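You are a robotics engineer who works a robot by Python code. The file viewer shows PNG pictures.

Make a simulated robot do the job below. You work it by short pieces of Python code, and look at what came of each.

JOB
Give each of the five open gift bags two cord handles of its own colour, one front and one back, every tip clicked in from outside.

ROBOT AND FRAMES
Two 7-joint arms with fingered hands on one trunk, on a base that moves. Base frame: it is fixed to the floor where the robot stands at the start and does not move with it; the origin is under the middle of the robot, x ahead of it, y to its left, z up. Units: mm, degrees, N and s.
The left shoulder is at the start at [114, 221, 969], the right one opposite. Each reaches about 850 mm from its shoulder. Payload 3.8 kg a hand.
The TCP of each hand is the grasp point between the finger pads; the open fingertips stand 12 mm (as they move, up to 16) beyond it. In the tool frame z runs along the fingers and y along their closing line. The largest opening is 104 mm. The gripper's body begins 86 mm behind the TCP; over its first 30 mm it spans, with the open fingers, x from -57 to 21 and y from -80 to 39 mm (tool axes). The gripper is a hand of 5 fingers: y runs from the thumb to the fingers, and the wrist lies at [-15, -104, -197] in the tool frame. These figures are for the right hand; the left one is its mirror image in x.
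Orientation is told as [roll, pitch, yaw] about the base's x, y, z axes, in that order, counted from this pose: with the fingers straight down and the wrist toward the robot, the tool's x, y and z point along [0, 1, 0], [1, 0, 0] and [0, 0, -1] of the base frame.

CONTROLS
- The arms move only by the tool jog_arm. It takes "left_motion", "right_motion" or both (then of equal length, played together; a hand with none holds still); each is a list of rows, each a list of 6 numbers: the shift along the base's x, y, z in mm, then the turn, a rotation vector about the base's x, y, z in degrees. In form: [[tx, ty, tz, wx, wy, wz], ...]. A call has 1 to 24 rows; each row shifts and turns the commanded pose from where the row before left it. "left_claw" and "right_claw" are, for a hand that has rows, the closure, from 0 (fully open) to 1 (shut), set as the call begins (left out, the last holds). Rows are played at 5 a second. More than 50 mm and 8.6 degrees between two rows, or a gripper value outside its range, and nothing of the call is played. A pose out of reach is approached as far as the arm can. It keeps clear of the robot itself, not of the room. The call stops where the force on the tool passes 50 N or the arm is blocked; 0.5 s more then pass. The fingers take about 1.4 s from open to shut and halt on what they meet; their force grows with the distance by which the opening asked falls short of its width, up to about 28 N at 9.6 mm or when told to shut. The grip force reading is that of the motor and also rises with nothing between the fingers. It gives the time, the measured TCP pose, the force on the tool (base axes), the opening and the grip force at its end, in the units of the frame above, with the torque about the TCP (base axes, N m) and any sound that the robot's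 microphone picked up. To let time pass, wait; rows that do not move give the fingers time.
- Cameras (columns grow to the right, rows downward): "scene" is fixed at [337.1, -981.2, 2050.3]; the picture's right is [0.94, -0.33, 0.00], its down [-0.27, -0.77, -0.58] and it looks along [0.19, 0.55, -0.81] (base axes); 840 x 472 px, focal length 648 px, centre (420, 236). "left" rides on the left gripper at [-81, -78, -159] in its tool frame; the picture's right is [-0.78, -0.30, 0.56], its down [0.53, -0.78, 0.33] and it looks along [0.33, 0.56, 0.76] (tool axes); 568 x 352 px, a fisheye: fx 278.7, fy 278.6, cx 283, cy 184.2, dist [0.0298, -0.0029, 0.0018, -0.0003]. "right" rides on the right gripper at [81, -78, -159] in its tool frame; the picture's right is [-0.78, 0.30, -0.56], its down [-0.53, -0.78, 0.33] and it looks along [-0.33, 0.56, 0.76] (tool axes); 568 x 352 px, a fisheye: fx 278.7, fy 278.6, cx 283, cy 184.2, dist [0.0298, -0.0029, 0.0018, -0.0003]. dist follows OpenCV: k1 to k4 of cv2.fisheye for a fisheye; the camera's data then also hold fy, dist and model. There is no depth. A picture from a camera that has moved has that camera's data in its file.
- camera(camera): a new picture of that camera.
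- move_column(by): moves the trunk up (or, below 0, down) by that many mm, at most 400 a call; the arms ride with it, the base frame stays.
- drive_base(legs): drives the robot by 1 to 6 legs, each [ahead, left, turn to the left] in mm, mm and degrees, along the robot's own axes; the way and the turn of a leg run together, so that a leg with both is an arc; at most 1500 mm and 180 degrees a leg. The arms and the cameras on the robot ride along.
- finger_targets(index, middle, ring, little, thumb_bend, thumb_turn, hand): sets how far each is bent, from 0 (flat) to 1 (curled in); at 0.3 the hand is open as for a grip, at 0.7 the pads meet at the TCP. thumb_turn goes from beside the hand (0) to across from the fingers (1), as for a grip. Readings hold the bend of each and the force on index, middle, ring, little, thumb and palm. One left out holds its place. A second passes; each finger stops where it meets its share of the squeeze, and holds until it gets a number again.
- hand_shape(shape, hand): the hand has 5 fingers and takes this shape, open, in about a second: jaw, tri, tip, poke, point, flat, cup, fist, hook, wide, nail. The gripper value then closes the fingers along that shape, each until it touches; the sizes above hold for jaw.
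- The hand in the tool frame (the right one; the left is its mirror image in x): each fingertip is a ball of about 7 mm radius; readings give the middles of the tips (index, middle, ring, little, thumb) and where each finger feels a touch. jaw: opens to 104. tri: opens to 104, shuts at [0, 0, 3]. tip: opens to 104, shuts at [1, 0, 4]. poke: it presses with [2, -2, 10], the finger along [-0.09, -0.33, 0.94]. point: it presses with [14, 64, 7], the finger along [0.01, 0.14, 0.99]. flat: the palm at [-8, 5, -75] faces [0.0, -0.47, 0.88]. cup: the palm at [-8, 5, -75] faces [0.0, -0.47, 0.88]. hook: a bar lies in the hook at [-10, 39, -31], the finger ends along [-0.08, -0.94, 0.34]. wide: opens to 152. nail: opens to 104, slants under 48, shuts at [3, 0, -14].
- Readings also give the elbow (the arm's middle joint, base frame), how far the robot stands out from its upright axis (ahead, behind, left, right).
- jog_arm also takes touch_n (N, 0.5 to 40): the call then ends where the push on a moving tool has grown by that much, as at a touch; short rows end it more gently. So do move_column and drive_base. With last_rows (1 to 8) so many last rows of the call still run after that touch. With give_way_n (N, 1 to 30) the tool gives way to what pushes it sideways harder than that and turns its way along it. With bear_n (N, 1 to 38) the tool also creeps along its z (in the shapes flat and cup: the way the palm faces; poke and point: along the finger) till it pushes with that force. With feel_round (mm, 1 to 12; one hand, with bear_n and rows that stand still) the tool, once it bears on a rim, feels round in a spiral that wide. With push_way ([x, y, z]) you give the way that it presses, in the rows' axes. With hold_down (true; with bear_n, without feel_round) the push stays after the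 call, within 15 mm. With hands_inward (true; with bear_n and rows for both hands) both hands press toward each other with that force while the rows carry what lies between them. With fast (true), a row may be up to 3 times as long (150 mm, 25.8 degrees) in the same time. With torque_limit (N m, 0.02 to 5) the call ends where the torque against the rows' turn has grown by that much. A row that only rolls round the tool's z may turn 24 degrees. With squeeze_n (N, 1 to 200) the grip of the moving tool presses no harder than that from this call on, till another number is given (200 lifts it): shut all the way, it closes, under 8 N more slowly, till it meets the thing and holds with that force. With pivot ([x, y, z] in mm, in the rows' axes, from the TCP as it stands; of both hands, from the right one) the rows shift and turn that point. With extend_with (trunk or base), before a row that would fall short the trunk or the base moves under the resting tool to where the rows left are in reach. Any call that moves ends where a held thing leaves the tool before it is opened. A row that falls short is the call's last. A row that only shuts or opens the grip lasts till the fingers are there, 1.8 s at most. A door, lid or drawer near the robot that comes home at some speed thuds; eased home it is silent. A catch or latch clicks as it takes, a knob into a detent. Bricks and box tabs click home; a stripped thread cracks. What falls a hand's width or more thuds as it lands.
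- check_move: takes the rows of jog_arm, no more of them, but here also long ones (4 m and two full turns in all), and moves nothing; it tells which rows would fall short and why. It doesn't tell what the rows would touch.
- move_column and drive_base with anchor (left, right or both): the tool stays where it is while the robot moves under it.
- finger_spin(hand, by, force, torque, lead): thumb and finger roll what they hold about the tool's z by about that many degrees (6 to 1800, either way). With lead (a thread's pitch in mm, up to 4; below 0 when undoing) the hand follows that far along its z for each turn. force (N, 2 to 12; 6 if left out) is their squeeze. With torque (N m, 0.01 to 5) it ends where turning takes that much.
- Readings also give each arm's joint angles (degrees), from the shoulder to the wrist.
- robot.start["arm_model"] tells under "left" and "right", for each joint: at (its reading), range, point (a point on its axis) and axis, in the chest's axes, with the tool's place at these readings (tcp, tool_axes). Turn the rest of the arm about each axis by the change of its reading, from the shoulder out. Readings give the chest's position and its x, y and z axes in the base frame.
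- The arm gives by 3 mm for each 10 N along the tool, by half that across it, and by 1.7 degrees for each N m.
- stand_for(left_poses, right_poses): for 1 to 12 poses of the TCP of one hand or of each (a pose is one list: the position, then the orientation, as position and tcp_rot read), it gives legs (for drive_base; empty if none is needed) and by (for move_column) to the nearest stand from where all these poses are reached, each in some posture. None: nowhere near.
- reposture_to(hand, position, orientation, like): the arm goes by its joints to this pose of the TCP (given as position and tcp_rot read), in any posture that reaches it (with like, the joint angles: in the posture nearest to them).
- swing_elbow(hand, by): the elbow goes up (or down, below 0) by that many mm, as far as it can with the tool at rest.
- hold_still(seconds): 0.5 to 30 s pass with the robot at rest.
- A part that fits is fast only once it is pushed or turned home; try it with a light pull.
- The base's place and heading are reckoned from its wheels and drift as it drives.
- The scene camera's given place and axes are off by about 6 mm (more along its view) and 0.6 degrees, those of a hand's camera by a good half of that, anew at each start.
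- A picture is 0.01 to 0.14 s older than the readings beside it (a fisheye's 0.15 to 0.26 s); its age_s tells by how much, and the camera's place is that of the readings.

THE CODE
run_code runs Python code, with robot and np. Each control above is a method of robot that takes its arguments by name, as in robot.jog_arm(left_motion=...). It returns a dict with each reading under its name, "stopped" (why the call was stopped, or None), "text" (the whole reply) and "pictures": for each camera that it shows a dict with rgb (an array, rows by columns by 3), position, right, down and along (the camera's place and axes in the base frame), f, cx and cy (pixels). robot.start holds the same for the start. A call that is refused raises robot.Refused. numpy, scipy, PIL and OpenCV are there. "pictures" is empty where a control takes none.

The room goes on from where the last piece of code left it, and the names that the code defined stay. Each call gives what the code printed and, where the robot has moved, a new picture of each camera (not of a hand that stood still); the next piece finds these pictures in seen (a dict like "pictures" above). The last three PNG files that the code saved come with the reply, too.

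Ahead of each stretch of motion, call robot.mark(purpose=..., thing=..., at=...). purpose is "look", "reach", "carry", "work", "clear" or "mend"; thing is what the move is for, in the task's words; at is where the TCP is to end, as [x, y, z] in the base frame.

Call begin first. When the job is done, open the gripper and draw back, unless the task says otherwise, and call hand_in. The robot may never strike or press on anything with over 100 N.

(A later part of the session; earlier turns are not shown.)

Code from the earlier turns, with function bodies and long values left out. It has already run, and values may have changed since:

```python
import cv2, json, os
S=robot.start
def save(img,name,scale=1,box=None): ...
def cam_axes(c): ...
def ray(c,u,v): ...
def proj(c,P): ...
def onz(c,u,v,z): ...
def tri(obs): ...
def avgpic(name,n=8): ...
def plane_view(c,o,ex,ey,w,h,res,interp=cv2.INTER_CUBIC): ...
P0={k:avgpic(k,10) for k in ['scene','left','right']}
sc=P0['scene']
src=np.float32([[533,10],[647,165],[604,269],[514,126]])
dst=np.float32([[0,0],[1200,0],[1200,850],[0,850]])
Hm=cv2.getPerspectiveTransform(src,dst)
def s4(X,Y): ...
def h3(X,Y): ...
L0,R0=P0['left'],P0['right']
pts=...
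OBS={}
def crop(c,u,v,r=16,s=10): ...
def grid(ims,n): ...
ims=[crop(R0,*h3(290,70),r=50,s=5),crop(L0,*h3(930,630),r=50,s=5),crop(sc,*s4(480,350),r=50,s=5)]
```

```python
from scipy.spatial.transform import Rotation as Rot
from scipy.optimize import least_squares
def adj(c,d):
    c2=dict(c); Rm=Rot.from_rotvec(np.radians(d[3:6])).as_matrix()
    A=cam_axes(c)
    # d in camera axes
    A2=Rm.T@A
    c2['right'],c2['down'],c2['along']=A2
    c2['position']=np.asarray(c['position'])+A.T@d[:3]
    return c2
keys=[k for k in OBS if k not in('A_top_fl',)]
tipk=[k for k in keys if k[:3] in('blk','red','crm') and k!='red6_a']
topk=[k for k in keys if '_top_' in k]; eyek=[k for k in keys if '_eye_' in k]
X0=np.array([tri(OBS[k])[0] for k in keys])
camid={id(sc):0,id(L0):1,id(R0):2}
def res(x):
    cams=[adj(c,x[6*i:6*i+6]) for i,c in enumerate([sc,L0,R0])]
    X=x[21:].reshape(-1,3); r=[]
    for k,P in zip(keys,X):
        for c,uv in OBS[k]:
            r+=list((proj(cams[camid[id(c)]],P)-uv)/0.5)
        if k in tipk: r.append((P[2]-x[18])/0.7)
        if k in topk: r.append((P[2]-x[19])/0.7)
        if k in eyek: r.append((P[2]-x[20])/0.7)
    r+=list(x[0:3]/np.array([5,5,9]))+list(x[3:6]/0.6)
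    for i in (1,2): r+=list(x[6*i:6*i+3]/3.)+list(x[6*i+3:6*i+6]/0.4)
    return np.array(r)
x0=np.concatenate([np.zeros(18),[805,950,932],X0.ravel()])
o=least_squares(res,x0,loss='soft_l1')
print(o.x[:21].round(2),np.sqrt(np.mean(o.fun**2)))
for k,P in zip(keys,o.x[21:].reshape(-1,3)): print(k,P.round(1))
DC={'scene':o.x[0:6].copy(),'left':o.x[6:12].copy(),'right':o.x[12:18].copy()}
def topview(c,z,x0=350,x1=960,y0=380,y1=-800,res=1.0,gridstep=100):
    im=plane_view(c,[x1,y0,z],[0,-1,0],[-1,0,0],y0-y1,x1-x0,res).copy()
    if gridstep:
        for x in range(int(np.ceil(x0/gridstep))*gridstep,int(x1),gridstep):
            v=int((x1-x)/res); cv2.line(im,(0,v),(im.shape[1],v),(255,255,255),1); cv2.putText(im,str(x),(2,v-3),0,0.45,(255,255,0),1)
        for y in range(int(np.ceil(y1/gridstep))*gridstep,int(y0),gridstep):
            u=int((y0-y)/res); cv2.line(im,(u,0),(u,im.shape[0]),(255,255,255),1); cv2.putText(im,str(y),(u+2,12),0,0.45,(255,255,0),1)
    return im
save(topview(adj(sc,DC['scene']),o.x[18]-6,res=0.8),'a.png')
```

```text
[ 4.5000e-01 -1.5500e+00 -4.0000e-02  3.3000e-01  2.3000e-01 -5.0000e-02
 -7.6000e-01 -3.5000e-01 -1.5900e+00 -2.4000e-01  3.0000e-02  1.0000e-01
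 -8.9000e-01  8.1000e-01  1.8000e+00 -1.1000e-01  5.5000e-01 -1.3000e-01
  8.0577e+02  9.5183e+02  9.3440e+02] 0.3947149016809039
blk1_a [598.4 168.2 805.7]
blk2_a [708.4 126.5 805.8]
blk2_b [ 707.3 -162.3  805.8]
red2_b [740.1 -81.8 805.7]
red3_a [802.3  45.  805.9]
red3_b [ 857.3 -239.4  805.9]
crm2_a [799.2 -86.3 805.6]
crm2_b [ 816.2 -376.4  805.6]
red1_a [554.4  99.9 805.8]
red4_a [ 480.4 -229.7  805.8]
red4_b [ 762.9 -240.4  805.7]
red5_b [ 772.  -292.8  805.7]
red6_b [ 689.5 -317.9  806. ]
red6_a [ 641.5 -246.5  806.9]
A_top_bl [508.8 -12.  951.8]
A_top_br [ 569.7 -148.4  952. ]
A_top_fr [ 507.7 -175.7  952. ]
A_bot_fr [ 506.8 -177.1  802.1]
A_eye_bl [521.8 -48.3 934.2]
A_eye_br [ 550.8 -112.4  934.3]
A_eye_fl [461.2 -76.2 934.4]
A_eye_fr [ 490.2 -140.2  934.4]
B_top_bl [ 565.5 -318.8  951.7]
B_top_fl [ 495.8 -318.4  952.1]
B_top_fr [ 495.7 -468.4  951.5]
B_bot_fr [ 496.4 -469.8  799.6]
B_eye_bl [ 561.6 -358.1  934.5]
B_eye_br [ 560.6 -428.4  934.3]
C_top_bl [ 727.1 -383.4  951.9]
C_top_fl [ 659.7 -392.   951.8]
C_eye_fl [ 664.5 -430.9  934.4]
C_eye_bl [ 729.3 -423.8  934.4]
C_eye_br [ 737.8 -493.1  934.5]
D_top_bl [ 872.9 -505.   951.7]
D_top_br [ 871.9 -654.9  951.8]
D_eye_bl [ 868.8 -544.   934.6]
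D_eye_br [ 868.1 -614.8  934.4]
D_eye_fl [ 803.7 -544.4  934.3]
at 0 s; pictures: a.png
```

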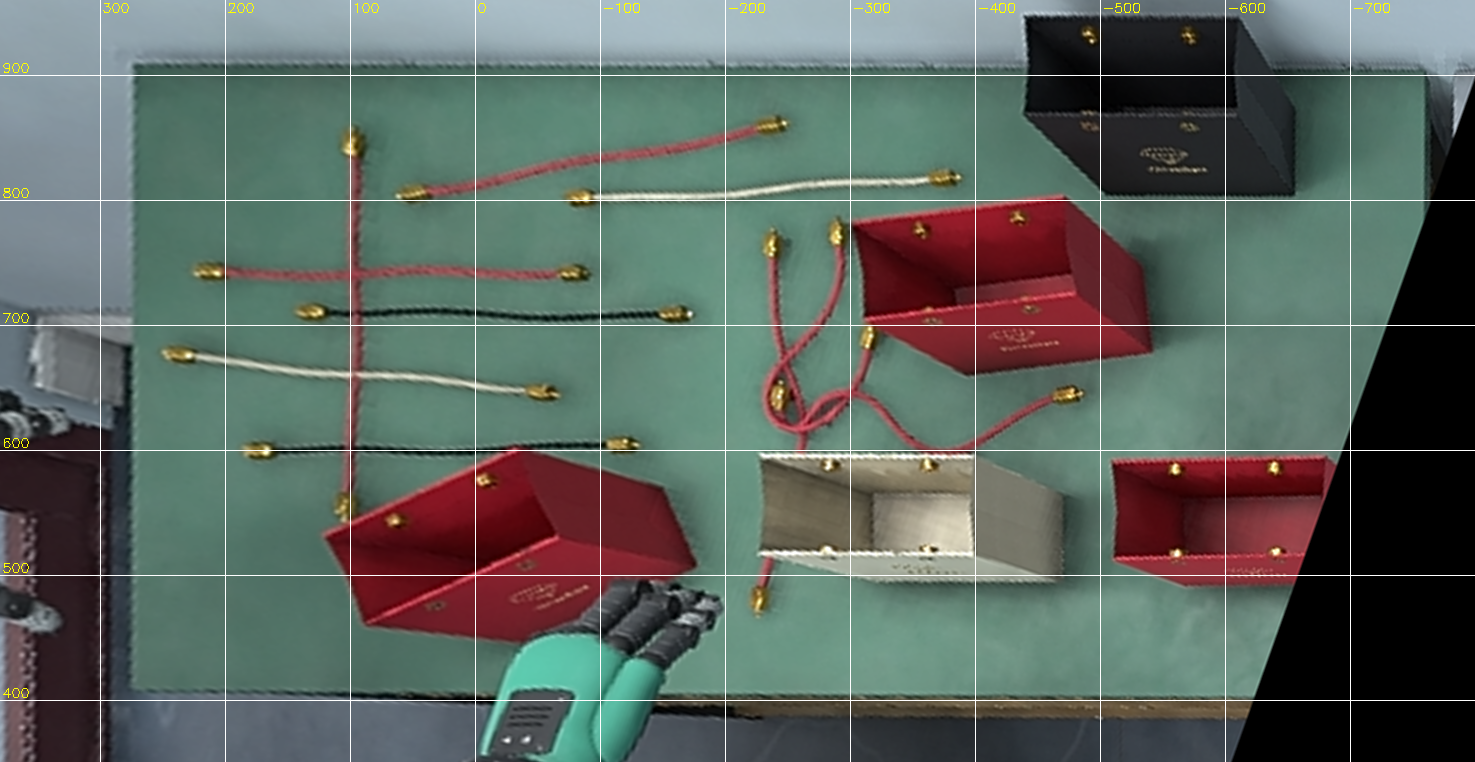

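```python
AM=S['arm_model']
RREF=np.array([[0,1,0],[1,0,0],[0,0,-1]],float).T   # columns = tool axes
def rpy2R(rpy): return Rot.from_euler('xyz',rpy,degrees=True).as_matrix()@RREF
def R2rpy(R): return Rot.from_matrix(R@RREF.T).as_euler('xyz',degrees=True)
def rv(a,t):
    a=np.asarray(a,float); a=a/np.linalg.norm(a); K=np.array([[0,-a[2],a[1]],[a[2],0,-a[0]],[-a[1],a[0],0]])
    return np.eye(3)+np.sin(t)*K+(1-np.cos(t))*K@K
def fk(side,q,chest):
    m=AM[side]; cp,cR=chest
    R=cR.copy(); t=np.array(cp,float); pts=[]; ax=[]
    for i in range(7):
        p=np.array(m['point'][i]); a=np.array(m['axis'][i])
        pts.append(R@p+t); ax.append(R@a)
        Ri=rv(a,np.radians(q[i]-m['at'][i]))
        t=t+R@(p-Ri@p); R=R@Ri
    return R@np.array(m['tcp'])+t, R@np.array(m['tool_axes']).T, np.array(pts), np.array(ax)
def chest_of(r): return (np.array(r['chest position']),np.array(r['chest axes']).T)
ch0=chest_of(S)
for s in('left','right'):
    p,R,pts_,ax=fk(s,S[s+'_joint angles'],ch0); print(s,p.round(1),R2rpy(R).round(1),pts_.round(0).tolist())
    p,R,pts_,ax=fk(s,np.zeros(7),(np.zeros(3),np.eye(3))); print(' zero',p.round(0),pts_.round(0).tolist(),ax.round(2).tolist())
def ik(side,p,R,chest,q0,iters=60,margin=4):
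    lo,hi=np.array(AM[side]['range']).T; lo=lo+margin; hi=hi-margin
    q=np.clip(np.array(q0,float),lo,hi)
    for it in range(iters):
        pc,Rc,pts,ax=fk(side,q,chest)
        e=np.concatenate([(p-pc)/200.,Rot.from_matrix(R@Rc.T).as_rotvec()])
        if np.linalg.norm(e)<1e-3: return q,True
        J=np.vstack([np.cross(ax,pc-pts).T/200.,ax.T])
        w=np.ones(7)
        for k in range(3):
            Jw=J*w
            dq=w*(Jw.T@np.linalg.solve(Jw@Jw.T+1e-3*np.eye(6),e))
            bad=((q>=hi-1e-6)&(dq>0))|((q<=lo+1e-6)&(dq<0))
            if not bad.any(): break
            w[bad]=0
        n=np.abs(dq).max()
        if n>0.4: dq*=0.4/n
        q=np.clip(q+np.degrees(dq),lo,hi)
    return q,False
print(robot.stand_for(left_poses=[[650,-50,808,0,0,0],[650,100,808,0,0,-170],[560,-50,935,0,0,-45]],right_poses=[[480,-120,930,0,0,45],[800,-580,930,0,0,0]]))
print(robot.check_move(left_motion=[[160,-50,-100,0,0,0],[0,0,-200,0,0,0],[0,0,0,0,0,-90],[0,100,0,0,0,-45],[0,0,0,0,0,-45]])['text'])
```

```text
left [ 488.9    4.8 1122.1] [-0.   0.   0.1] [[114.0, 152.0, 968.0], [114.0, 221.0, 968.0], [186.0, 247.0, 1011.0], [353.0, 284.0, 1125.0], [380.0, 206.0, 1197.0], [385.0, 20.0, 1319.0], [418.0, 20.0, 1275.0]]
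 zero [   4.  206. -840.] [[40.0, 152.0, 0.0], [40.0, 221.0, 0.0], [40.0, 221.0, -87.0], [69.0, 221.0, -292.0], [40.0, 221.0, -397.0], [40.0, 221.0, -620.0], [40.0, 221.0, -675.0]] [[0.0, -1.0, 0.0], [1.0, 0.0, 0.0], [-0.0, 0.0, 1.0], [-0.0, -1.0, 0.0], [-0.0, 0.0, 1.0], [0.0, -1.0, 0.0], [-0.0, 0.0, 1.0]]
right [ 379.5 -353.1 1107.3] [ 0. -0.  0.] [[114.0, -152.0, 968.0], [114.0, -221.0, 968.0], [86.0, -298.0, 1001.0], [40.0, -473.0, 1099.0], [114.0, -455.0, 1178.0], [275.0, -368.0, 1305.0], [308.0, -368.0, 1261.0]]
 zero [   5. -206. -840.] [[40.0, -152.0, 0.0], [40.0, -221.0, 0.0], [40.0, -221.0, -87.0], [69.0, -221.0, -292.0], [40.0, -221.0, -397.0], [40.0, -221.0, -620.0], [40.0, -221.0, -675.0]] [[0.0, -1.0, 0.0], [-1.0, -0.0, -0.0], [0.0, -0.0, -1.0], [0.0, -1.0, 0.0], [0.0, -0.0, -1.0], [0.0, -1.0, 0.0], [0.0, -0.0, -1.0]]
{'stopped': None, 'text': 'legs: [[150.0, -225.0, 0.0]]\nby: 100.0', 'legs': [[150.0, -225.0, 0.0]], 'by': 100.0, 'pictures': {}}
left hand would fall short: row 4, 5 (row 4: the arm is stretched; short by 13.0 mm and 6.0 degrees; no clear posture reaches the last pose from here; it does with the base 100.0 mm ahead and 0.0 to the left; it does with the tool turned by [0.0, -30.0, 0.0] degrees about the base axes; with extend_with the robot looks for a place from which the rows are in reach)
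left fingertips at the last pose, as now bent (base frame): [[591.0, 61.0, 820.0], [590.0, 44.0, 819.0], [589.0, 27.0, 823.0], [592.0, 12.0, 842.0], [708.0, 55.0, 821.0]]
at 0 s; pictures: scene
```

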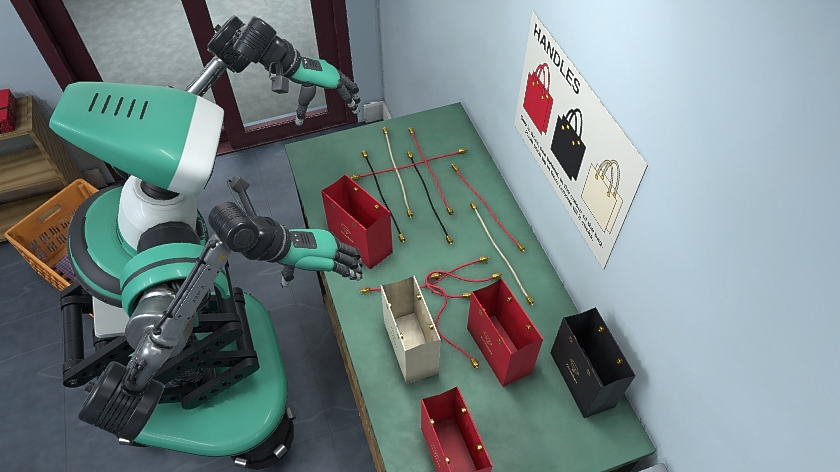

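```python
scA=adj(sc,DC['scene'])
for uv in [(573,750),(560,680),(520,595),(560,830),(470,910),(585,830)]:
    print(uv,[onz(scA,uv[0]/2,uv[1]/2,z).round(0).tolist() for z in (100,200,300)])
rng=np.random.default_rng(0)
def reach_any(side,p,R,chest,seeds=(),n=6):
    lo,hi=np.array(AM[side]['range']).T
    for q0 in list(seeds)+[lo+(hi-lo)*rng.random(7) for i in range(n)]:
        q,ok=ik(side,np.array(p,float),R,chest,q0,40)
        if ok: return q
    return None
def yawrange(side,p,chest,q0,y0=0):
    q,ok=ik(side,np.array(p,float),rpy2R([0,0,y0]),chest,q0,100)
    if not ok: return None
    out=[]
    for sg in(1,-1):
        qq=q.copy(); y=y0
        while abs(y-y0)<270:
            q2,ok=ik(side,np.array(p,float),rpy2R([0,0,y+sg*5]),chest,qq,30)
            if not ok: break
            qq=q2; y+=sg*5
        out.append(y)
    return out
qL=np.array([60,60,-30,90,82,-80,40.])
for h in (0,150,300):
    ch=(ch0[0]+[0,0,h],ch0[1])
    print('column',h)
    for z in (808,935):
        for x in (480,560,640,720,800):
            print(z,x,[yawrange('left',[x,y,z],ch,qL,-20) for y in (200,100,0,-100,-200,-300)])
```

```text
(573, 750) [[231.0, -28.0, 100.0], [236.0, -76.0, 200.0], [242.0, -125.0, 300.0]]
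(560, 680) [[238.0, 102.0, 100.0], [243.0, 46.0, 200.0], [248.0, -9.0, 300.0]]
(520, 595) [[208.0, 286.0, 100.0], [215.0, 221.0, 200.0], [221.0, 156.0, 300.0]]
(560, 830) [[182.0, -151.0, 100.0], [190.0, -193.0, 200.0], [198.0, -236.0, 300.0]]
(470, 910) [[29.0, -227.0, 100.0], [45.0, -265.0, 200.0], [61.0, -304.0, 300.0]]
(585, 830) [[219.0, -164.0, 100.0], [225.0, -206.0, 200.0], [231.0, -247.0, 300.0]]
column 0
808 480 [[-15, -220], [115, -235], [115, -235], [90, -205], [25, -150], None]
808 560 [[130, -200], [125, -210], [125, -185], [70, -155], [20, -120], None]
808 640 [[130, -140], [120, -140], [90, -125], [50, -110], [0, -85], None]
808 720 [[95, -85], [80, -90], [55, -80], [20, -65], None, None]
808 800 [[55, -40], [35, -40], [5, -25], None, None, None]
935 480 [[80, -175], [115, -185], [110, -180], [75, -170], [20, -140], None]
935 560 [[120, -145], [115, -155], [100, -150], [60, -140], [10, -110], None]
935 640 [[105, -115], [95, -120], [80, -115], [40, -95], [-10, -70], None]
935 720 [[85, -75], [70, -75], [45, -70], [10, -50], None, None]
935 800 [[35, -25], [20, -20], None, None, None, None]
column 150
808 480 [[95, -230], [80, -240], [80, -240], [85, -210], [25, -145], None]
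808 560 [[110, -210], [105, -215], [115, -210], [70, -145], [15, -115], None]
808 640 [[145, -135], [120, -130], [90, -120], [45, -105], [-5, -75], None]
808 720 [[90, -80], [75, -85], [50, -75], [15, -60], None, None]
808 800 [[45, -35], [30, -35], None, None, None, None]
935 480 [[-15, -225], [110, -235], [115, -240], [90, -205], [25, -150], None]
935 560 [[125, -205], [125, -210], [120, -200], [70, -155], [20, -120], None]
935 640 [[135, -140], [120, -140], [95, -125], [50, -110], [0, -85], None]
935 720 [[100, -85], [80, -90], [60, -80], [20, -65], None, None]
935 800 [[55, -40], [40, -40], [10, -25], None, None, None]
column 300
808 480 [[110, -220], [95, -230], [80, -225], [70, -160], [15, -120], None]
808 560 [[130, -190], [105, -170], [100, -140], [50, -120], [0, -90], None]
808 640 [[110, -100], [90, -100], [65, -95], [25, -75], None, None]
808 720 [[65, -55], [50, -55], [25, -45], None, None, None]
808 800 [None, None, None, None, None, None]
935 480 [[95, -230], [85, -240], [50, -240], [85, -205], [20, -145], None]
935 560 [[110, -205], [105, -215], [105, -205], [70, -145], [15, -110], None]
935 640 [[140, -130], [120, -130], [85, -120], [45, -100], [-5, -75], None]
935 720 [[90, -75], [75, -80], [50, -75], [15, -55], None, None]
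935 800 [[45, -30], [25, -30], None, None, None, None]
at 0 s; pictures: none, as the robot has not moved
```

```python
LOG=[]; ST=S
def upd(r):
    global ST
    if 'left_position' in r and 'right_position' in r: ST=r
    else:
        ST=dict(ST); ST.update({k:v for k,v in r.items() if k!='pictures'})
    LOG.append({k:v for k,v in r.items() if k!='pictures'})
    return r
robot.mark(purpose='reach',thing='first red gift bag',at=[477,-107,937])
r=upd(robot.move_column(by=130)); print(r['text'])
```

```text
clock: 2.1
left_position: [491.2, 4.9, 1251.3]
left_tcp_rot: [0.0, 0.3, 0.0]
left_wrist_force: [0.4, -0.6, 0.7]
left_ft_torque: [-0.03, 0.02, -0.02]
left_finger_gap: 103.7
left_grasp_force: 0.0
left_shape: jaw
left_bend: [0.3, 0.3, 0.3, 0.3, 0.3, 0.97]
left_finger forces: [0.0, 0.0, 0.0, 0.0, 0.0, 0.0]
left_fingertips: [[-5.9, 58.9, 3.0], [11.2, 59.2, 3.6], [27.1, 59.9, 0.8], [42.7, 57.5, -19.3], [0.2, -59.6, 1.6]]
left_joint angles: [119.9, 13.9, -57.5, 83.2, 68.9, -115.1, 59.9]
left_elbow: [325.1, 266.7, 1242.2]
right_position: [381.0, -352.8, 1236.7]
right_tcp_rot: [0.0, 0.3, 0.0]
right_wrist_force: [0.8, 0.0, -0.3]
right_ft_torque: [0.03, -0.02, 0.0]
right_finger_gap: 103.7
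right_grasp_force: 0.0
right_shape: jaw
right_bend: [0.3, 0.3, 0.3, 0.3, 0.3, 0.97]
right_finger forces: [0.0, 0.0, 0.0, 0.0, 0.0, 0.0]
right_fingertips: [[5.6, 58.1, 2.9], [-11.0, 58.7, 4.5], [-27.6, 59.6, 0.1], [-42.5, 56.7, -19.0], [-0.4, -58.7, 1.5]]
right_joint angles: [33.8, 113.1, 19.9, 109.5, 113.3, -88.2, 25.7]
right_elbow: [31.1, -486.0, 1248.1]
trunk travel left (down, up): [-205.0, 251.0]
robot x, y, heading: [-1.6, 1.9, -0.1]
stands out: [567.0, 316.0, 343.0, 562.0]
chest position: [18.7, -0.7, 1130.6]
chest axes: [[0.9862, 0.0001, -0.1658], [0.0, 1.0, 0.0002], [0.1658, -0.0002, 0.9862]]
at 2 s; pictures: scene, right, left
```

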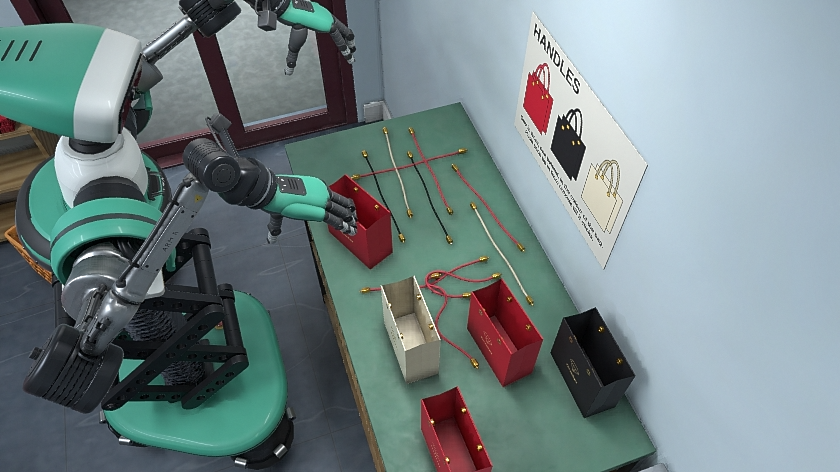

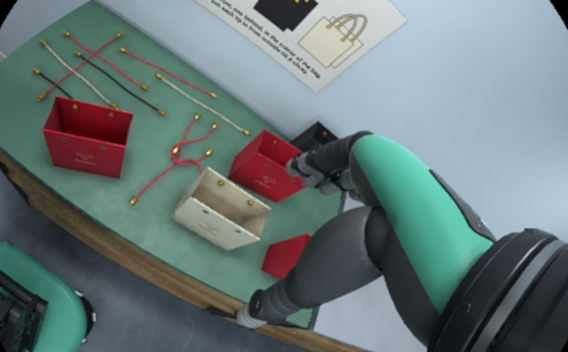

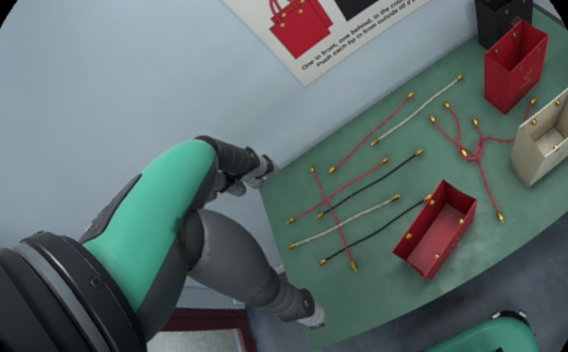

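```python
P1={k:avgpic(k,6) for k in ['left','right']}
def pose(side,r=None):
    r=r or ST
    return np.array(r[side+'_position'],float),rpy2R(r[side+'_tcp_rot'])
def yaw_of(side): return ST[side+'_tcp_rot'][2]
def u(deg): return np.array([np.cos(np.radians(deg)),np.sin(np.radians(deg)),0.])
def chk(side,wps,off=(0,0,0)):
    p,R=pose(side); y=yaw_of(side); rows=[]
    for w in wps:
        q=np.array(w[:3],float)-np.array(off); rows.append([*(q-p),0,0,w[3]-y]); p=q; y=w[3]
    t=robot.check_move(**{side+'_motion':[[float(a) for a in r] for r in rows]})['text']
    return t.split('\n')[0]
for by in (0,-60,-120):
  off=(120,by,0)
  for N in (45,60):
    c=np.array([520,-110,0.])
    H=lambda n,z=937: [*(c-34*u(n))[:2],z,n]
    print(by,N,'H',chk('right',[[477,-107,1000,24],[477,-107,937,24],H(N),H(N+45,950),H(N+90),H(N+135),H(N+135,1000),H(N+45,1000),H(N-45,1000),H(N-45),H(N)],off))
    e=c+46*u(N)
    print(by,N,'I',chk('left',[[740,-82,900,0],[740,-82,808,0],[700,-40,1100,0],[500,100,1090,-20],[*(e+35*u(N-90))[:2],936,N-90],[*(e+35*u(N-90))[:2],1000,N-90],[490,90,900,-150],[490,90,808,-150],[*(e+35*u(N+90))[:2],936,N-90]],off))
```

```text
0 45 H right hand would fall short: row 1, 2, 3, 6, 7, 9, 10, 11 (row 1: joint 4 at its end (1 is at the shoulder); short by 86.0 mm and 6.0 degrees; another posture of the arm reaches the last pose; with extend_with the robot looks for a place from which the rows are in reach)
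0 45 I every row is in reach
0 60 H right hand would fall short: row 1, 2, 3, 6, 7, 8, 9, 10, 11 (row 1: joint 4 at its end (1 is at the shoulder); short by 86.0 mm and 6.0 degrees; another posture of the arm reaches the last pose; with extend_with the robot looks for a place from which the rows are in reach)
0 60 I every row is in reach
-60 45 H right hand would fall short: row 2, 3, 6, 7, 8, 11 (row 2: joint 4 at its end (1 is at the shoulder); short by 53.0 mm and 0.0 degrees; another posture of the arm reaches the last pose; with extend_with the robot looks for a place from which the rows are in reach)
-60 45 I every row is in reach
-60 60 H right hand would fall short: row 2, 3, 6, 7, 8, 10, 11 (row 2: joint 4 at its end (1 is at the shoulder); short by 53.0 mm and 0.0 degrees; another posture of the arm reaches the last pose; with extend_with the robot looks for a place from which the rows are in reach)
-60 60 I every row is in reach
-120 45 H right hand would fall short: row 5, 6, 7, 8, 9, 10, 11 (row 5: joint 1, 2 at its end (1 is at the shoulder); short by 5.0 mm and 6.0 degrees; another posture of the arm reaches the last pose; with extend_with the robot looks for a place from which the rows are in reach)
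-120 45 I every row is in reach
-120 60 H right hand would fall short: row 5, 6, 7, 8 (row 5: joint 1, 2 at its end (1 is at the shoulder); short by 14.0 mm and 21.0 degrees; another posture of the arm reaches the last pose; with extend_with the robot looks for a place from which the rows are in reach)
-120 60 I every row is in reach
at 2 s; pictures: scene
```

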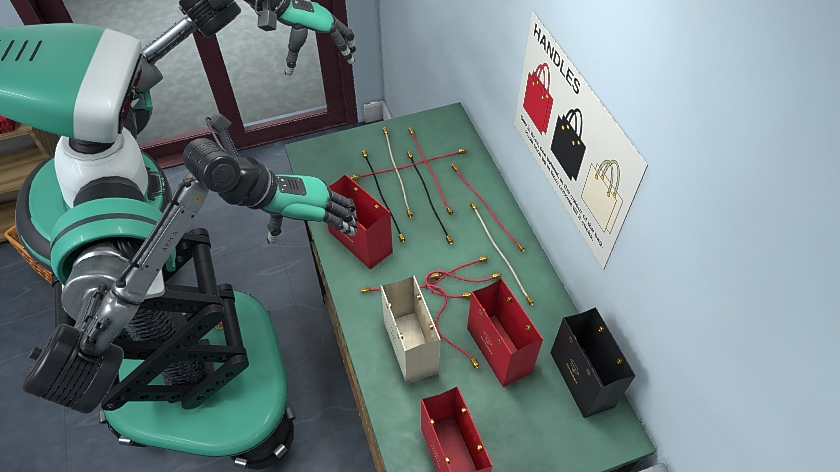

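```python
ch1=chest_of(ST)
for q4 in (2,20,40,60,90,120,135,144):
    p,R,pts_,ax=fk('right',[0,0,0,q4,0,0,0],(np.zeros(3),np.eye(3))); print(q4,np.linalg.norm(pts_[5]-pts_[1]).round(0),end='; ')
print()
print(AM['right']['range'])
def track(side,q0,poses,chest):
    q=np.array(q0,float); out=[]
    for p,R in poses:
        q,ok=ik(side,p,R,chest,q,25,margin=2); out.append((ok,q.copy()))
    return out
qR=np.array(ST['right_joint angles']); qLn=np.array(ST['left_joint angles'])
print('right hand: yaw range at bag pivot, effective coords')
for x in (380,420,460,500,540):
    row=[]
    for y in (-200,-100,0,100,200):
        c=np.array([x,y,0.]); res_=[]
        q,ok=ik('right',c-34*u(60)+[0,0,940],rpy2R([0,0,60]),ch1,qR,100)
        if not ok: row.append(None); continue
        for sg in(-1,1):
            qq=q.copy(); n=60
            while abs(n-60)<200:
                q2,ok=ik('right',c-34*u(n+sg*5)+[0,0,940],rpy2R([0,0,n+sg*5]),ch1,qq,30)
                if not ok: break
                qq=q2; n+=sg*5
            res_.append(n)
        row.append(res_)
    print(x,row)
```

```text
2 621.0; 20 621.0; 40 603.0; 60 567.0; 90 481.0; 120 363.0; 135 294.0; 144 250.0; 
[[-66.0, 170.0], [-23.0, 147.0], [-147.0, 147.0], [2.0, 144.0], [-164.0, 164.0], [-115.0, 115.0], [-172.0, 172.0]]
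right hand: yaw range at bag pivot, effective coords
380 [[55, 235], None, [55, 125], None, None]
420 [[40, 225], [45, 235], [20, 115], None, None]
460 [[15, 210], [-25, 130], [20, 105], None, None]
500 [[-65, 135], [-20, 115], [20, 90], None, None]
540 [[-55, 115], [-15, 100], [30, 75], None, None]
at 2 s; pictures: none, as the robot has not moved
```

```python
import warnings; warnings.filterwarnings('ignore')
Z={}
for s in('left','right'):
    p,R,pts_,ax=fk(s,np.zeros(7),(np.zeros(3),np.eye(3))); Z[s]=(p,R,pts_,np.round(ax))
PSI=np.radians(np.arange(0,360,5))
def solve_all(side,p,R,chest):
    """returns array [npsi, 2 wrist branches, 7], margin, elbow"""
    p0,R0,P,AX=Z[side]; cp,cR=chest
    pl=cR.T@(np.asarray(p,float)-cp); Rl=cR.T@R
    Rd=Rl@R0.T; W=pl+Rd@(P[5]-p0); Sh=P[1]; d=np.linalg.norm(W-Sh)
    a=P[3]-Sh; b=P[5]-P[3]
    q4s=np.radians(np.arange(11,160,0.25))
    # axis -y rotation
    bx=b[0]*np.cos(q4s)-b[2]*np.sin(q4s); bz=b[0]*np.sin(q4s)+b[2]*np.cos(q4s)
    ds=np.hypot(a[0]+bx,a[2]+bz)
    if d>ds[0] or d<ds[-1]: return None
    q4=np.interp(-d,-ds,q4s); R4=rv(AX[3],q4); v=a+R4@b
    w=(W-Sh)/d; v=v/np.linalg.norm(v)
    # reference: elbow down
    def frame(x,y):
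        y=y-x*(x@y); y/=np.linalg.norm(y); return np.array([x,y,np.cross(x,y)]).T
    Rr=frame(w,cR.T@np.array([0,0,-1.]))@frame(v,a).T
    Rs=Rot.from_rotvec(PSI[:,None]*w*(1 if side=='left' else -1))*Rot.from_matrix(Rr)
    e=Rs.as_euler('YXZ',degrees=True)
    sg=np.array([AX[0][1],AX[1][0],AX[2][2]])
    wrap=lambda x:(x+180)%360-180
    lo,hi=np.array(AM[side]['range']).T
    qa=e*sg; qb=wrap(np.stack([e[:,0]+180,180-e[:,1],e[:,2]+180],1))*sg
    mg=lambda q,i:np.minimum(q-lo[i],hi[i]-q).min(-1)
    qs=np.where((mg(qa,slice(0,3))>=mg(qb,slice(0,3)))[:,None],qa,qb)
    Rw=(Rs*Rot.from_matrix(R4)).inv()*Rot.from_matrix(Rd)
    f=Rw.as_euler('ZYZ',degrees=True); sw=np.array([AX[4][2],AX[5][1],AX[6][2]])
    fa=f*sw; fb=wrap(np.stack([f[:,0]+180,-f[:,1],f[:,2]+180],1))*sw
    Q=np.stack([np.hstack([qs,np.full((len(PSI),1),np.degrees(q4)),ff]) for ff in(fa,fb)],1)
    M=mg(Q,slice(0,7)); El=(Rs.apply(a)+Sh)@cR.T+cp
    return Q,M,El
for s in('left','right'):
    Q,M,El=solve_all(s,*pose(s),ch1); i=np.unravel_index(np.argmin(np.abs(Q-ST[s+'_joint angles']).sum(-1)),M.shape); print(s,i,np.degrees(PSI[i[0]]),Q[i].round(0),ST[s+'_joint angles'],El[i[0]].round(0))
def chest_at(h,base=(0,0)):
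    f=min(h,233)/130.; pit=np.radians(21.65-12.1*f)
    return (np.array([76.7-58*f+base[0],base[1],982.6+148*f+max(0,h-233)]),rv([0,1,0],pit))
def best(side,p,yaw,chest):
    r=solve_all(side,p,rpy2R([0,0,yaw]),chest)
    if r is None: return -99
    return r[1][:,0].max()
for h in(130,230):
  print('column',h,'margin by yaw -90..240 step 30')
  for x in (380,420,460,500,540):
    for y in (-100,0,100):
        c=np.array([x,y,940.])
        print(x,y,[int(best('right',c-34*u(n),n,chest_at(h))) for n in range(-90,241,30)])
```

```text
left (np.int64(15), np.int64(0)) 75.0 [ 119.   13.  -56.   83.   67. -116.   59.] [119.9, 13.9, -57.5, 83.2, 68.9, -115.1, 59.9] [ 326.  264. 1236.]
right (np.int64(17), np.int64(0)) 85.0 [ 32. 112.  22. 109. 112. -89.  26.] [33.8, 113.1, 19.9, 109.5, 113.3, -88.2, 25.7] [  37. -488. 1245.]
column 130 margin by yaw -90..240 step 30
380 -100 [11, 17, 2, -7, -7, 3, 18, 33, 25, 20, 16, 5]
380 0 [7, 16, 18, 5, 0, 6, 20, 37, 28, 19, 15, 6]
380 100 [-1, 5, 14, 22, 14, 16, 28, 44, 30, 15, 2, -2]
420 -100 [11, 21, 9, 0, 0, 11, 27, 34, 23, 17, 12, 2]
420 0 [8, 19, 24, 11, 7, 14, 29, 39, 25, 15, 10, 0]
420 100 [-1, 5, 16, 27, 20, 23, 37, 41, 26, 8, -10, -8]
460 -100 [14, 24, 16, 7, 8, 20, 37, 32, 20, 12, 7, 4]
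460 0 [11, 19, 30, 17, 14, 23, 39, 37, 22, 10, 4, 2]
460 100 [-5, 5, 17, 31, 27, 31, 46, 39, 20, -99, -99, -99]
500 -100 [17, 24, 23, 15, 17, 29, 44, 30, 16, 6, 0, 6]
500 0 [9, 20, 31, 25, 23, 32, 49, 33, 16, -99, -99, 0]
500 100 [-99, 4, 17, 31, 34, 40, 47, 33, -99, -99, -99, -99]
540 -100 [16, 23, 30, 23, 26, 39, 42, 27, 7, -99, -99, 7]
540 0 [6, 18, 30, 33, 31, 41, 47, 30, -99, -99, -99, -99]
540 100 [-99, 1, 17, 32, 42, 48, 42, 24, -99, -99, -99, -99]
column 230 margin by yaw -90..240 step 30
380 -100 [4, 14, 13, 4, 5, 16, 31, 42, 32, 23, 15, 2]
380 0 [3, 13, 26, 15, 12, 19, 33, 47, 33, 23, 14, 2]
380 100 [-2, 5, 15, 28, 24, 28, 41, 42, 26, 4, -99, -99]
420 -100 [7, 19, 20, 11, 13, 24, 41, 40, 28, 19, 9, 0]
420 0 [8, 19, 28, 22, 19, 27, 43, 44, 29, 16, 6, 0]
420 100 [-8, 5, 16, 29, 31, 36, 49, 37, 17, -99, -99, -99]
460 -100 [13, 23, 28, 19, 21, 33, 51, 37, 23, 11, 1, 4]
460 0 [10, 20, 28, 29, 27, 36, 53, 40, 22, -99, -99, 0]
460 100 [-99, 3, 17, 31, 38, 45, 45, 30, -99, -99, -99, -99]
500 -100 [20, 24, 31, 27, 30, 43, 51, 32, -99, -99, -99, 12]
500 0 [6, 18, 30, 37, 35, 46, 55, 35, -99, -99, -99, -99]
500 100 [-99, -1, 16, 31, 43, 46, 40, 18, -99, -99, -99, -99]
540 -100 [18, 26, 34, 36, 40, 54, 47, 23, -99, -99, -99, -99]
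540 0 [-99, 17, 31, 44, 45, 57, 48, -99, -99, -99, -99, -99]
540 100 [-99, -99, 14, 29, 40, 42, 32, -99, -99, -99, -99, -99]
at 2 s; pictures: none, as the robot has not moved
```

```python
FR=[]   # stored frames for calibration
def keep(tag,name,p):
    FR.append(dict(tag=tag,name=name,pic=p,st={k:v for k,v in ST.items() if k!='pictures'})); return p
for k in('left','right'): FR.append(dict(tag='start',name=k,pic=P0[k],st=S)); keep('col',k,P1[k])
def curve(pts,rad=40):
    """pts: rows [x,y,z,yaw]; rounded corners; dense samples"""
    pts=[np.array(p,float) for p in pts]; W=np.array([1,1,1,5.8]); out=[pts[0]]
    def line(a,b):
        n=max(2,int(np.linalg.norm((b-a)*W)/2)); return [a+(b-a)*t for t in np.linspace(0,1,n)[1:]]
    for i in range(1,len(pts)-1):
        a,b,c=pts[i-1],pts[i],pts[i+1]; r=rad[i-1] if hasattr(rad,'__len__') else rad
        la=np.linalg.norm((b-a)*W); lc=np.linalg.norm((c-b)*W)
        p=b+(a-b)*min(r/max(la,1e-6),0.5); q=b+(c-b)*min(r/max(lc,1e-6),0.5)
        out+=line(out[-1],p); out+=[(1-t)**2*p+2*t*(1-t)*b+t*t*q for t in np.linspace(0,1,25)[1:]]
    out+=line(out[-1],pts[-1]); return np.array(out)
def cost(C,v,w):
    d=np.diff(C,axis=0); return np.concatenate([[0],np.cumsum(np.maximum(np.linalg.norm(d[:,:3],axis=1)/v,np.abs(d[:,3])/w))])
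def prof(n):
    s=np.ones(n)
    if n>=4: s[0]=0.55; s[-1]=0.4
    if n>=7: s[-2]=0.8
    return np.concatenate([[0],np.cumsum(s)])
def nrows(T):
    n=1
    while prof(n)[-1]<T: n+=1
    return n
YAW={'left':0.,'right':0.}
def cur(side):
    y=ST[side+'_tcp_rot'][2]; y+=360*np.round((YAW[side]-y)/360); YAW[side]=y
    return np.array([*ST[side+'_position'],y])
def mkrows(side,C,n,v,w,tilt=None):
    s=cost(C,v,w); t=prof(n); t=t/t[-1]*s[-1]
    Q=np.array([np.interp(t,s+np.arange(len(s))*1e-9,C[:,k]) for k in range(4)]).T; Q[-1]=C[-1]
    r0=np.array(ST[side+'_tcp_rot'][:2]); r1=np.zeros(2) if tilt is None else np.array(tilt,float)
    Rs=[rpy2R([*(r0+(r1-r0)*i/n),Q[i,3]]) for i in range(n+1)]
    return [[float(a) for a in [*(Q[i+1,:3]-Q[i,:3]),*np.degrees(Rot.from_matrix(Rs[i+1]@Rs[i].T).as_rotvec())]] for i in range(n)],Q
def plan(L=None,R=None,v=46,w=8.2,rad=40,radR=None,tiltL=None,tiltR=None):
    Cs={}
    if L: Cs['left']=curve([cur('left')]+list(L),rad)
    if R: Cs['right']=curve([cur('right')]+list(R),radR if radR is not None else rad)
    n=max(nrows(cost(C,v,w)[-1]) for C in Cs.values())
    return {s:mkrows(s,C,n,v,w,tiltL if s=='left' else tiltR) for s,C in Cs.items()},n
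def brief(r=None,sides=('left','right')):
    r=r or ST
    print('t',r.get('clock'),'stopped:',r.get('stopped'),'| sound:',[ (k,r[k]) for k in r if 'sound' in k or 'heard' in k])
    for s in sides:
        print(' ',s,r[s+'_position'],r[s+'_tcp_rot'],'F',r[s+'_wrist_force'],'gap',r[s+'_finger_gap'],'grip',r[s+'_grasp_force'],'ff',r[s+'_finger forces'],'q',np.round(r[s+'_joint angles']).astype(int).tolist(),'elb',np.round(r[s+'_elbow']).astype(int).tolist())
def check(L=None,R=None,**kw):
    pl,n=plan(L,R,**kw); a={}
    for s,(rows,Q) in pl.items():
        if n>24:
            idx=np.linspace(0,n,25).round().astype(int); rows2=[]
            for i,j in zip(idx[:-1],idx[1:]): rows2.append([float(x) for x in np.sum(rows[i:j],axis=0)])
            rows=rows2
        a[s+'_motion']=rows
    t=robot.check_move(**a)['text']; return n,' / '.join(l for l in t.split('\n') if 'fingertips' not in l)
def go(L=None,R=None,lc=None,rc=None,v=46,w=8.2,rad=40,radR=None,tiltL=None,tiltR=None,quiet=False,**kw):
    pl,n=plan(L,R,v,w,rad,radR,tiltL,tiltR); k=int(np.ceil(n/24)); idx=np.linspace(0,n,k+1).round().astype(int)
    for i,j in zip(idx[:-1],idx[1:]):
        a=dict(kw)
        for s,(rows,Q) in pl.items(): a[s+'_motion']=rows[i:j]
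        if lc is not None and i==0: a['left_claw']=lc
        if rc is not None and i==0: a['right_claw']=rc
        r=upd(robot.jog_arm(**a))
        for s,(rows,Q) in pl.items(): YAW[s]=Q[j,3]; cur(s)
        if r['stopped']: break
    if not quiet or r['stopped']: brief(r,tuple(pl))
    return r
r=upd(robot.drive_base(legs=[[115,-120,0]])); print(r['text'])
r=upd(robot.hand_shape(shape='tip',hand='left')); print(r['text'])
```

```text
clock: 4.4
left_position: [604.3, -115.2, 1253.1]
left_tcp_rot: [0.0, 0.2, 0.0]
left_wrist_force: [1.0, 0.7, 0.6]
left_ft_torque: [0.01, 0.02, 0.0]
left_finger_gap: 103.7
left_grasp_force: 0.1
left_shape: jaw
left_bend: [0.3, 0.3, 0.3, 0.3, 0.3, 0.97]
left_finger forces: [0.0, 0.0, 0.0, 0.0, 0.1, 0.0]
left_fingertips: [[-5.9, 58.9, 3.0], [11.2, 59.2, 3.6], [27.1, 59.9, 0.8], [42.7, 57.5, -19.3], [0.2, -59.6, 1.6]]
left_joint angles: [120.1, 13.8, -57.5, 83.1, 69.0, -115.1, 59.9]
left_elbow: [439.3, 145.2, 1242.4]
right_position: [495.6, -473.2, 1238.0]
right_tcp_rot: [0.0, 0.2, 0.0]
right_wrist_force: [-0.5, 0.8, 0.0]
right_ft_torque: [0.01, -0.01, -0.01]
right_finger_gap: 103.7
right_grasp_force: 0.0
right_shape: jaw
right_bend: [0.3, 0.3, 0.3, 0.3, 0.3, 0.97]
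right_finger forces: [0.0, 0.0, 0.1, 0.1, 0.0, 0.1]
right_fingertips: [[5.6, 58.1, 2.9], [-11.0, 58.7, 4.5], [-27.6, 59.6, 0.1], [-42.5, 56.7, -19.0], [-0.4, -58.7, 1.5]]
right_joint angles: [33.8, 113.1, 20.0, 109.5, 113.3, -88.3, 25.7]
right_elbow: [145.3, -603.9, 1249.6]
trunk travel left (down, up): [-205.0, 251.0]
robot x, y, heading: [113.9, -115.9, -0.1]
stands out: [565.0, 390.0, 360.0, 561.0]
chest position: [133.5, -119.1, 1131.5]
chest axes: [[0.9864, -0.0006, -0.1646], [0.0006, 1.0, -0.0004], [0.1646, 0.0003, 0.9864]]
clock: 5.3
left_position: [604.8, -115.7, 1252.9]
left_tcp_rot: [0.0, 0.2, 0.0]
left_wrist_force: [-0.1, -1.0, 0.3]
left_ft_torque: [0.0, 0.01, 0.0]
left_finger_gap: 101.5
left_grasp_force: 0.0
left_shape: tip
left_bend: [0.31, 0.9, 0.92, 0.93, 0.3, 0.97]
left_finger forces: [0.1, 0.1, 0.1, 0.0, 0.0, 0.0]
left_fingertips: [[-0.4, 55.6, 2.7], [9.6, -3.4, -42.4], [24.9, -6.4, -51.6], [37.1, -9.0, -56.1], [0.2, -59.6, 1.6]]
left_joint angles: [120.1, 13.8, -57.5, 83.1, 69.0, -115.1, 59.9]
left_elbow: [437.0, 145.9, 1242.8]
right_position: [496.1, -473.7, 1237.5]
right_tcp_rot: [0.0, 0.3, 0.0]
right_wrist_force: [-0.3, -0.6, 0.9]
right_ft_torque: [0.0, 0.0, 0.03]
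right_finger_gap: 103.7
right_grasp_force: 0.1
right_shape: jaw
right_bend: [0.3, 0.3, 0.3, 0.3, 0.3, 0.97]
right_finger forces: [0.0, 0.1, 0.0, 0.0, 0.1, 0.0]
right_fingertips: [[5.6, 58.1, 2.9], [-11.0, 58.7, 4.5], [-27.6, 59.6, 0.1], [-42.5, 56.7, -19.0], [-0.4, -58.7, 1.5]]
right_joint angles: [33.8, 113.1, 20.0, 109.5, 113.3, -88.3, 25.7]
right_elbow: [145.3, -603.9, 1249.6]
trunk travel left (down, up): [-205.0, 251.0]
robot x, y, heading: [113.8, -115.8, -0.1]
stands out: [555.0, 390.0, 360.0, 562.0]
chest position: [134.0, -119.6, 1131.5]
chest axes: [[0.9863, -0.0005, -0.1652], [0.0006, 1.0, 0.0002], [0.1652, -0.0003, 0.9863]]
at 5 s; pictures: scene, right, left
```

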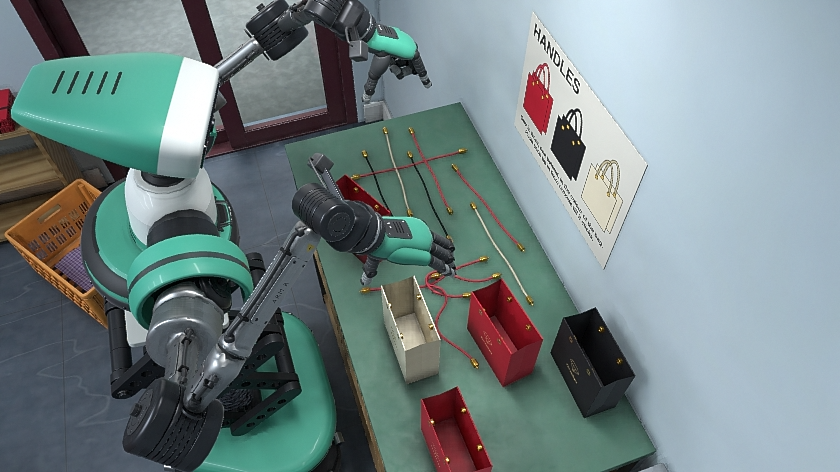

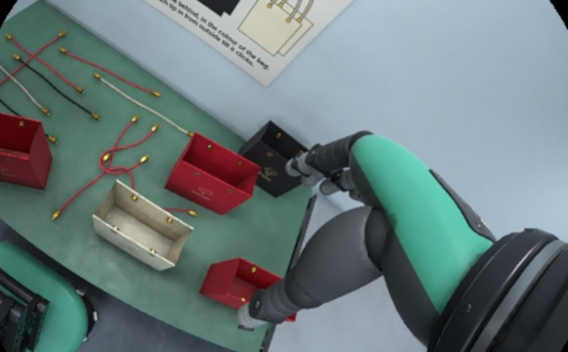

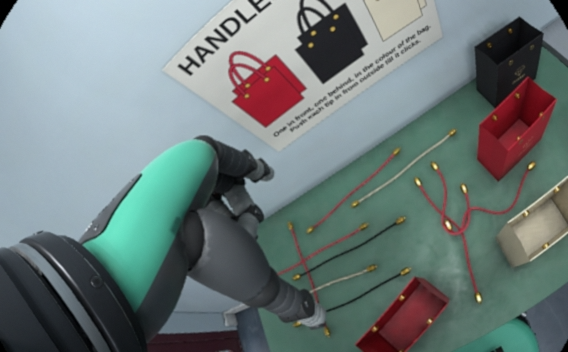

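```python
for k in('left','right'): keep('drive',k,avgpic(k,5))
Lw=[[740,-82,900,0]]; Rw=[[478,-140,1060,24],[474.6,-101.8,1010,24]]
print(check(Lw,Rw))
print(check(Lw+[[740,-82,812,0]],Rw+[[474.6,-101.8,938,24]]))
```

```text
(11, 'every row is in reach')
(13, 'every row is in reach')
at 5 s; pictures: scene
```

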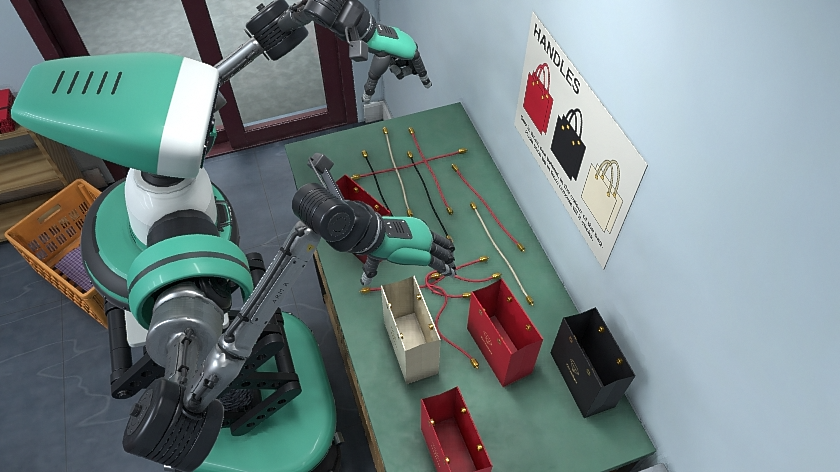

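```python
robot.mark(purpose='reach',thing='tip of a red cord, and the rim of the red gift bag',at=[740,-82,812])
r=go([[740,-82,885,0]],Rw,lc=0.62,rc=0.55)
print(r['text'])
PL=keep('hov1','left',avgpic('left',5)); PR=keep('hov1','right',avgpic('right',5))
save(PL['rgb'],'a.png',2.5); save(PR['rgb'],'b.png',2.5)
```

```text
t 8.1 stopped: None | sound: []
  left [741.1, -82.0, 885.7] [0.1, 0.1, -0.1] F [0.6, 1.0, 1.1] gap 40.2 grip 0.0 ff [0.0, 0.0, 0.0, 0.1, 0.0, 0.0] q [92, 26, -87, 86, 50, -72, 66] elb [448, 204, 1093]
  right [474.1, -101.1, 1011.2] [0.0, 0.1, 24.1] F [0.5, 0.0, -0.1] gap 46.8 grip 0.1 ff [0.0, 0.0, 0.1, 0.0, 0.1, 0.0] q [-41, 147, 76, 135, 82, -65, 83] elb [379, -476, 1285]
clock: 8.1
left_position: [741.1, -82.0, 885.7]
left_tcp_rot: [0.1, 0.1, -0.1]
left_wrist_force: [0.6, 1.0, 1.1]
left_ft_torque: [0.01, -0.04, 0.0]
left_finger_gap: 40.2
left_grasp_force: 0.0
left_shape: tip
left_bend: [0.54, 0.93, 0.95, 0.96, 0.55, 1.0]
left_finger forces: [0.0, 0.0, 0.0, 0.1, 0.0, 0.0]
left_fingertips: [[-0.2, 27.4, 3.4], [9.0, -4.4, -47.0], [25.3, -7.3, -55.8], [36.7, -9.0, -62.2], [-0.6, -28.6, 3.1]]
left_joint angles: [92.5, 26.0, -87.4, 86.2, 50.5, -71.9, 65.7]
left_elbow: [447.8, 204.1, 1092.7]
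right_position: [474.1, -101.1, 1011.2]
right_tcp_rot: [0.0, 0.1, 24.1]
right_wrist_force: [0.5, 0.0, -0.1]
right_ft_torque: [0.01, -0.01, 0.01]
right_finger_gap: 46.8
right_grasp_force: 0.1
right_shape: jaw
right_bend: [0.52, 0.52, 0.52, 0.52, 0.52, 1.0]
right_finger forces: [0.0, 0.0, 0.1, 0.0, 0.1, 0.0]
right_fingertips: [[6.0, 29.7, 4.3], [-12.3, 30.5, 4.5], [-26.6, 30.3, -0.1], [-42.9, 33.0, -12.0], [-0.1, -31.2, 2.1]]
right_joint angles: [-40.7, 146.7, 75.5, 135.1, 81.7, -64.8, 83.2]
right_elbow: [378.8, -476.1, 1284.9]
left joints allow a turn about the tool's z of: [100.0, -80.0]
right joints allow a turn about the tool's z of: [0.0, -100.0]
trunk travel left (down, up): [-205.0, 251.0]
robot x, y, heading: [113.8, -115.8, -0.1]
stands out: [675.0, 390.0, 389.0, 421.0]
chest position: [133.6, -119.7, 1130.2]
chest axes: [[0.9861, -0.0006, -0.1661], [0.0005, 1.0, -0.0002], [0.1661, 0.0001, 0.9861]]
at 8 s; pictures: scene, right, left, a.png, b.png
```

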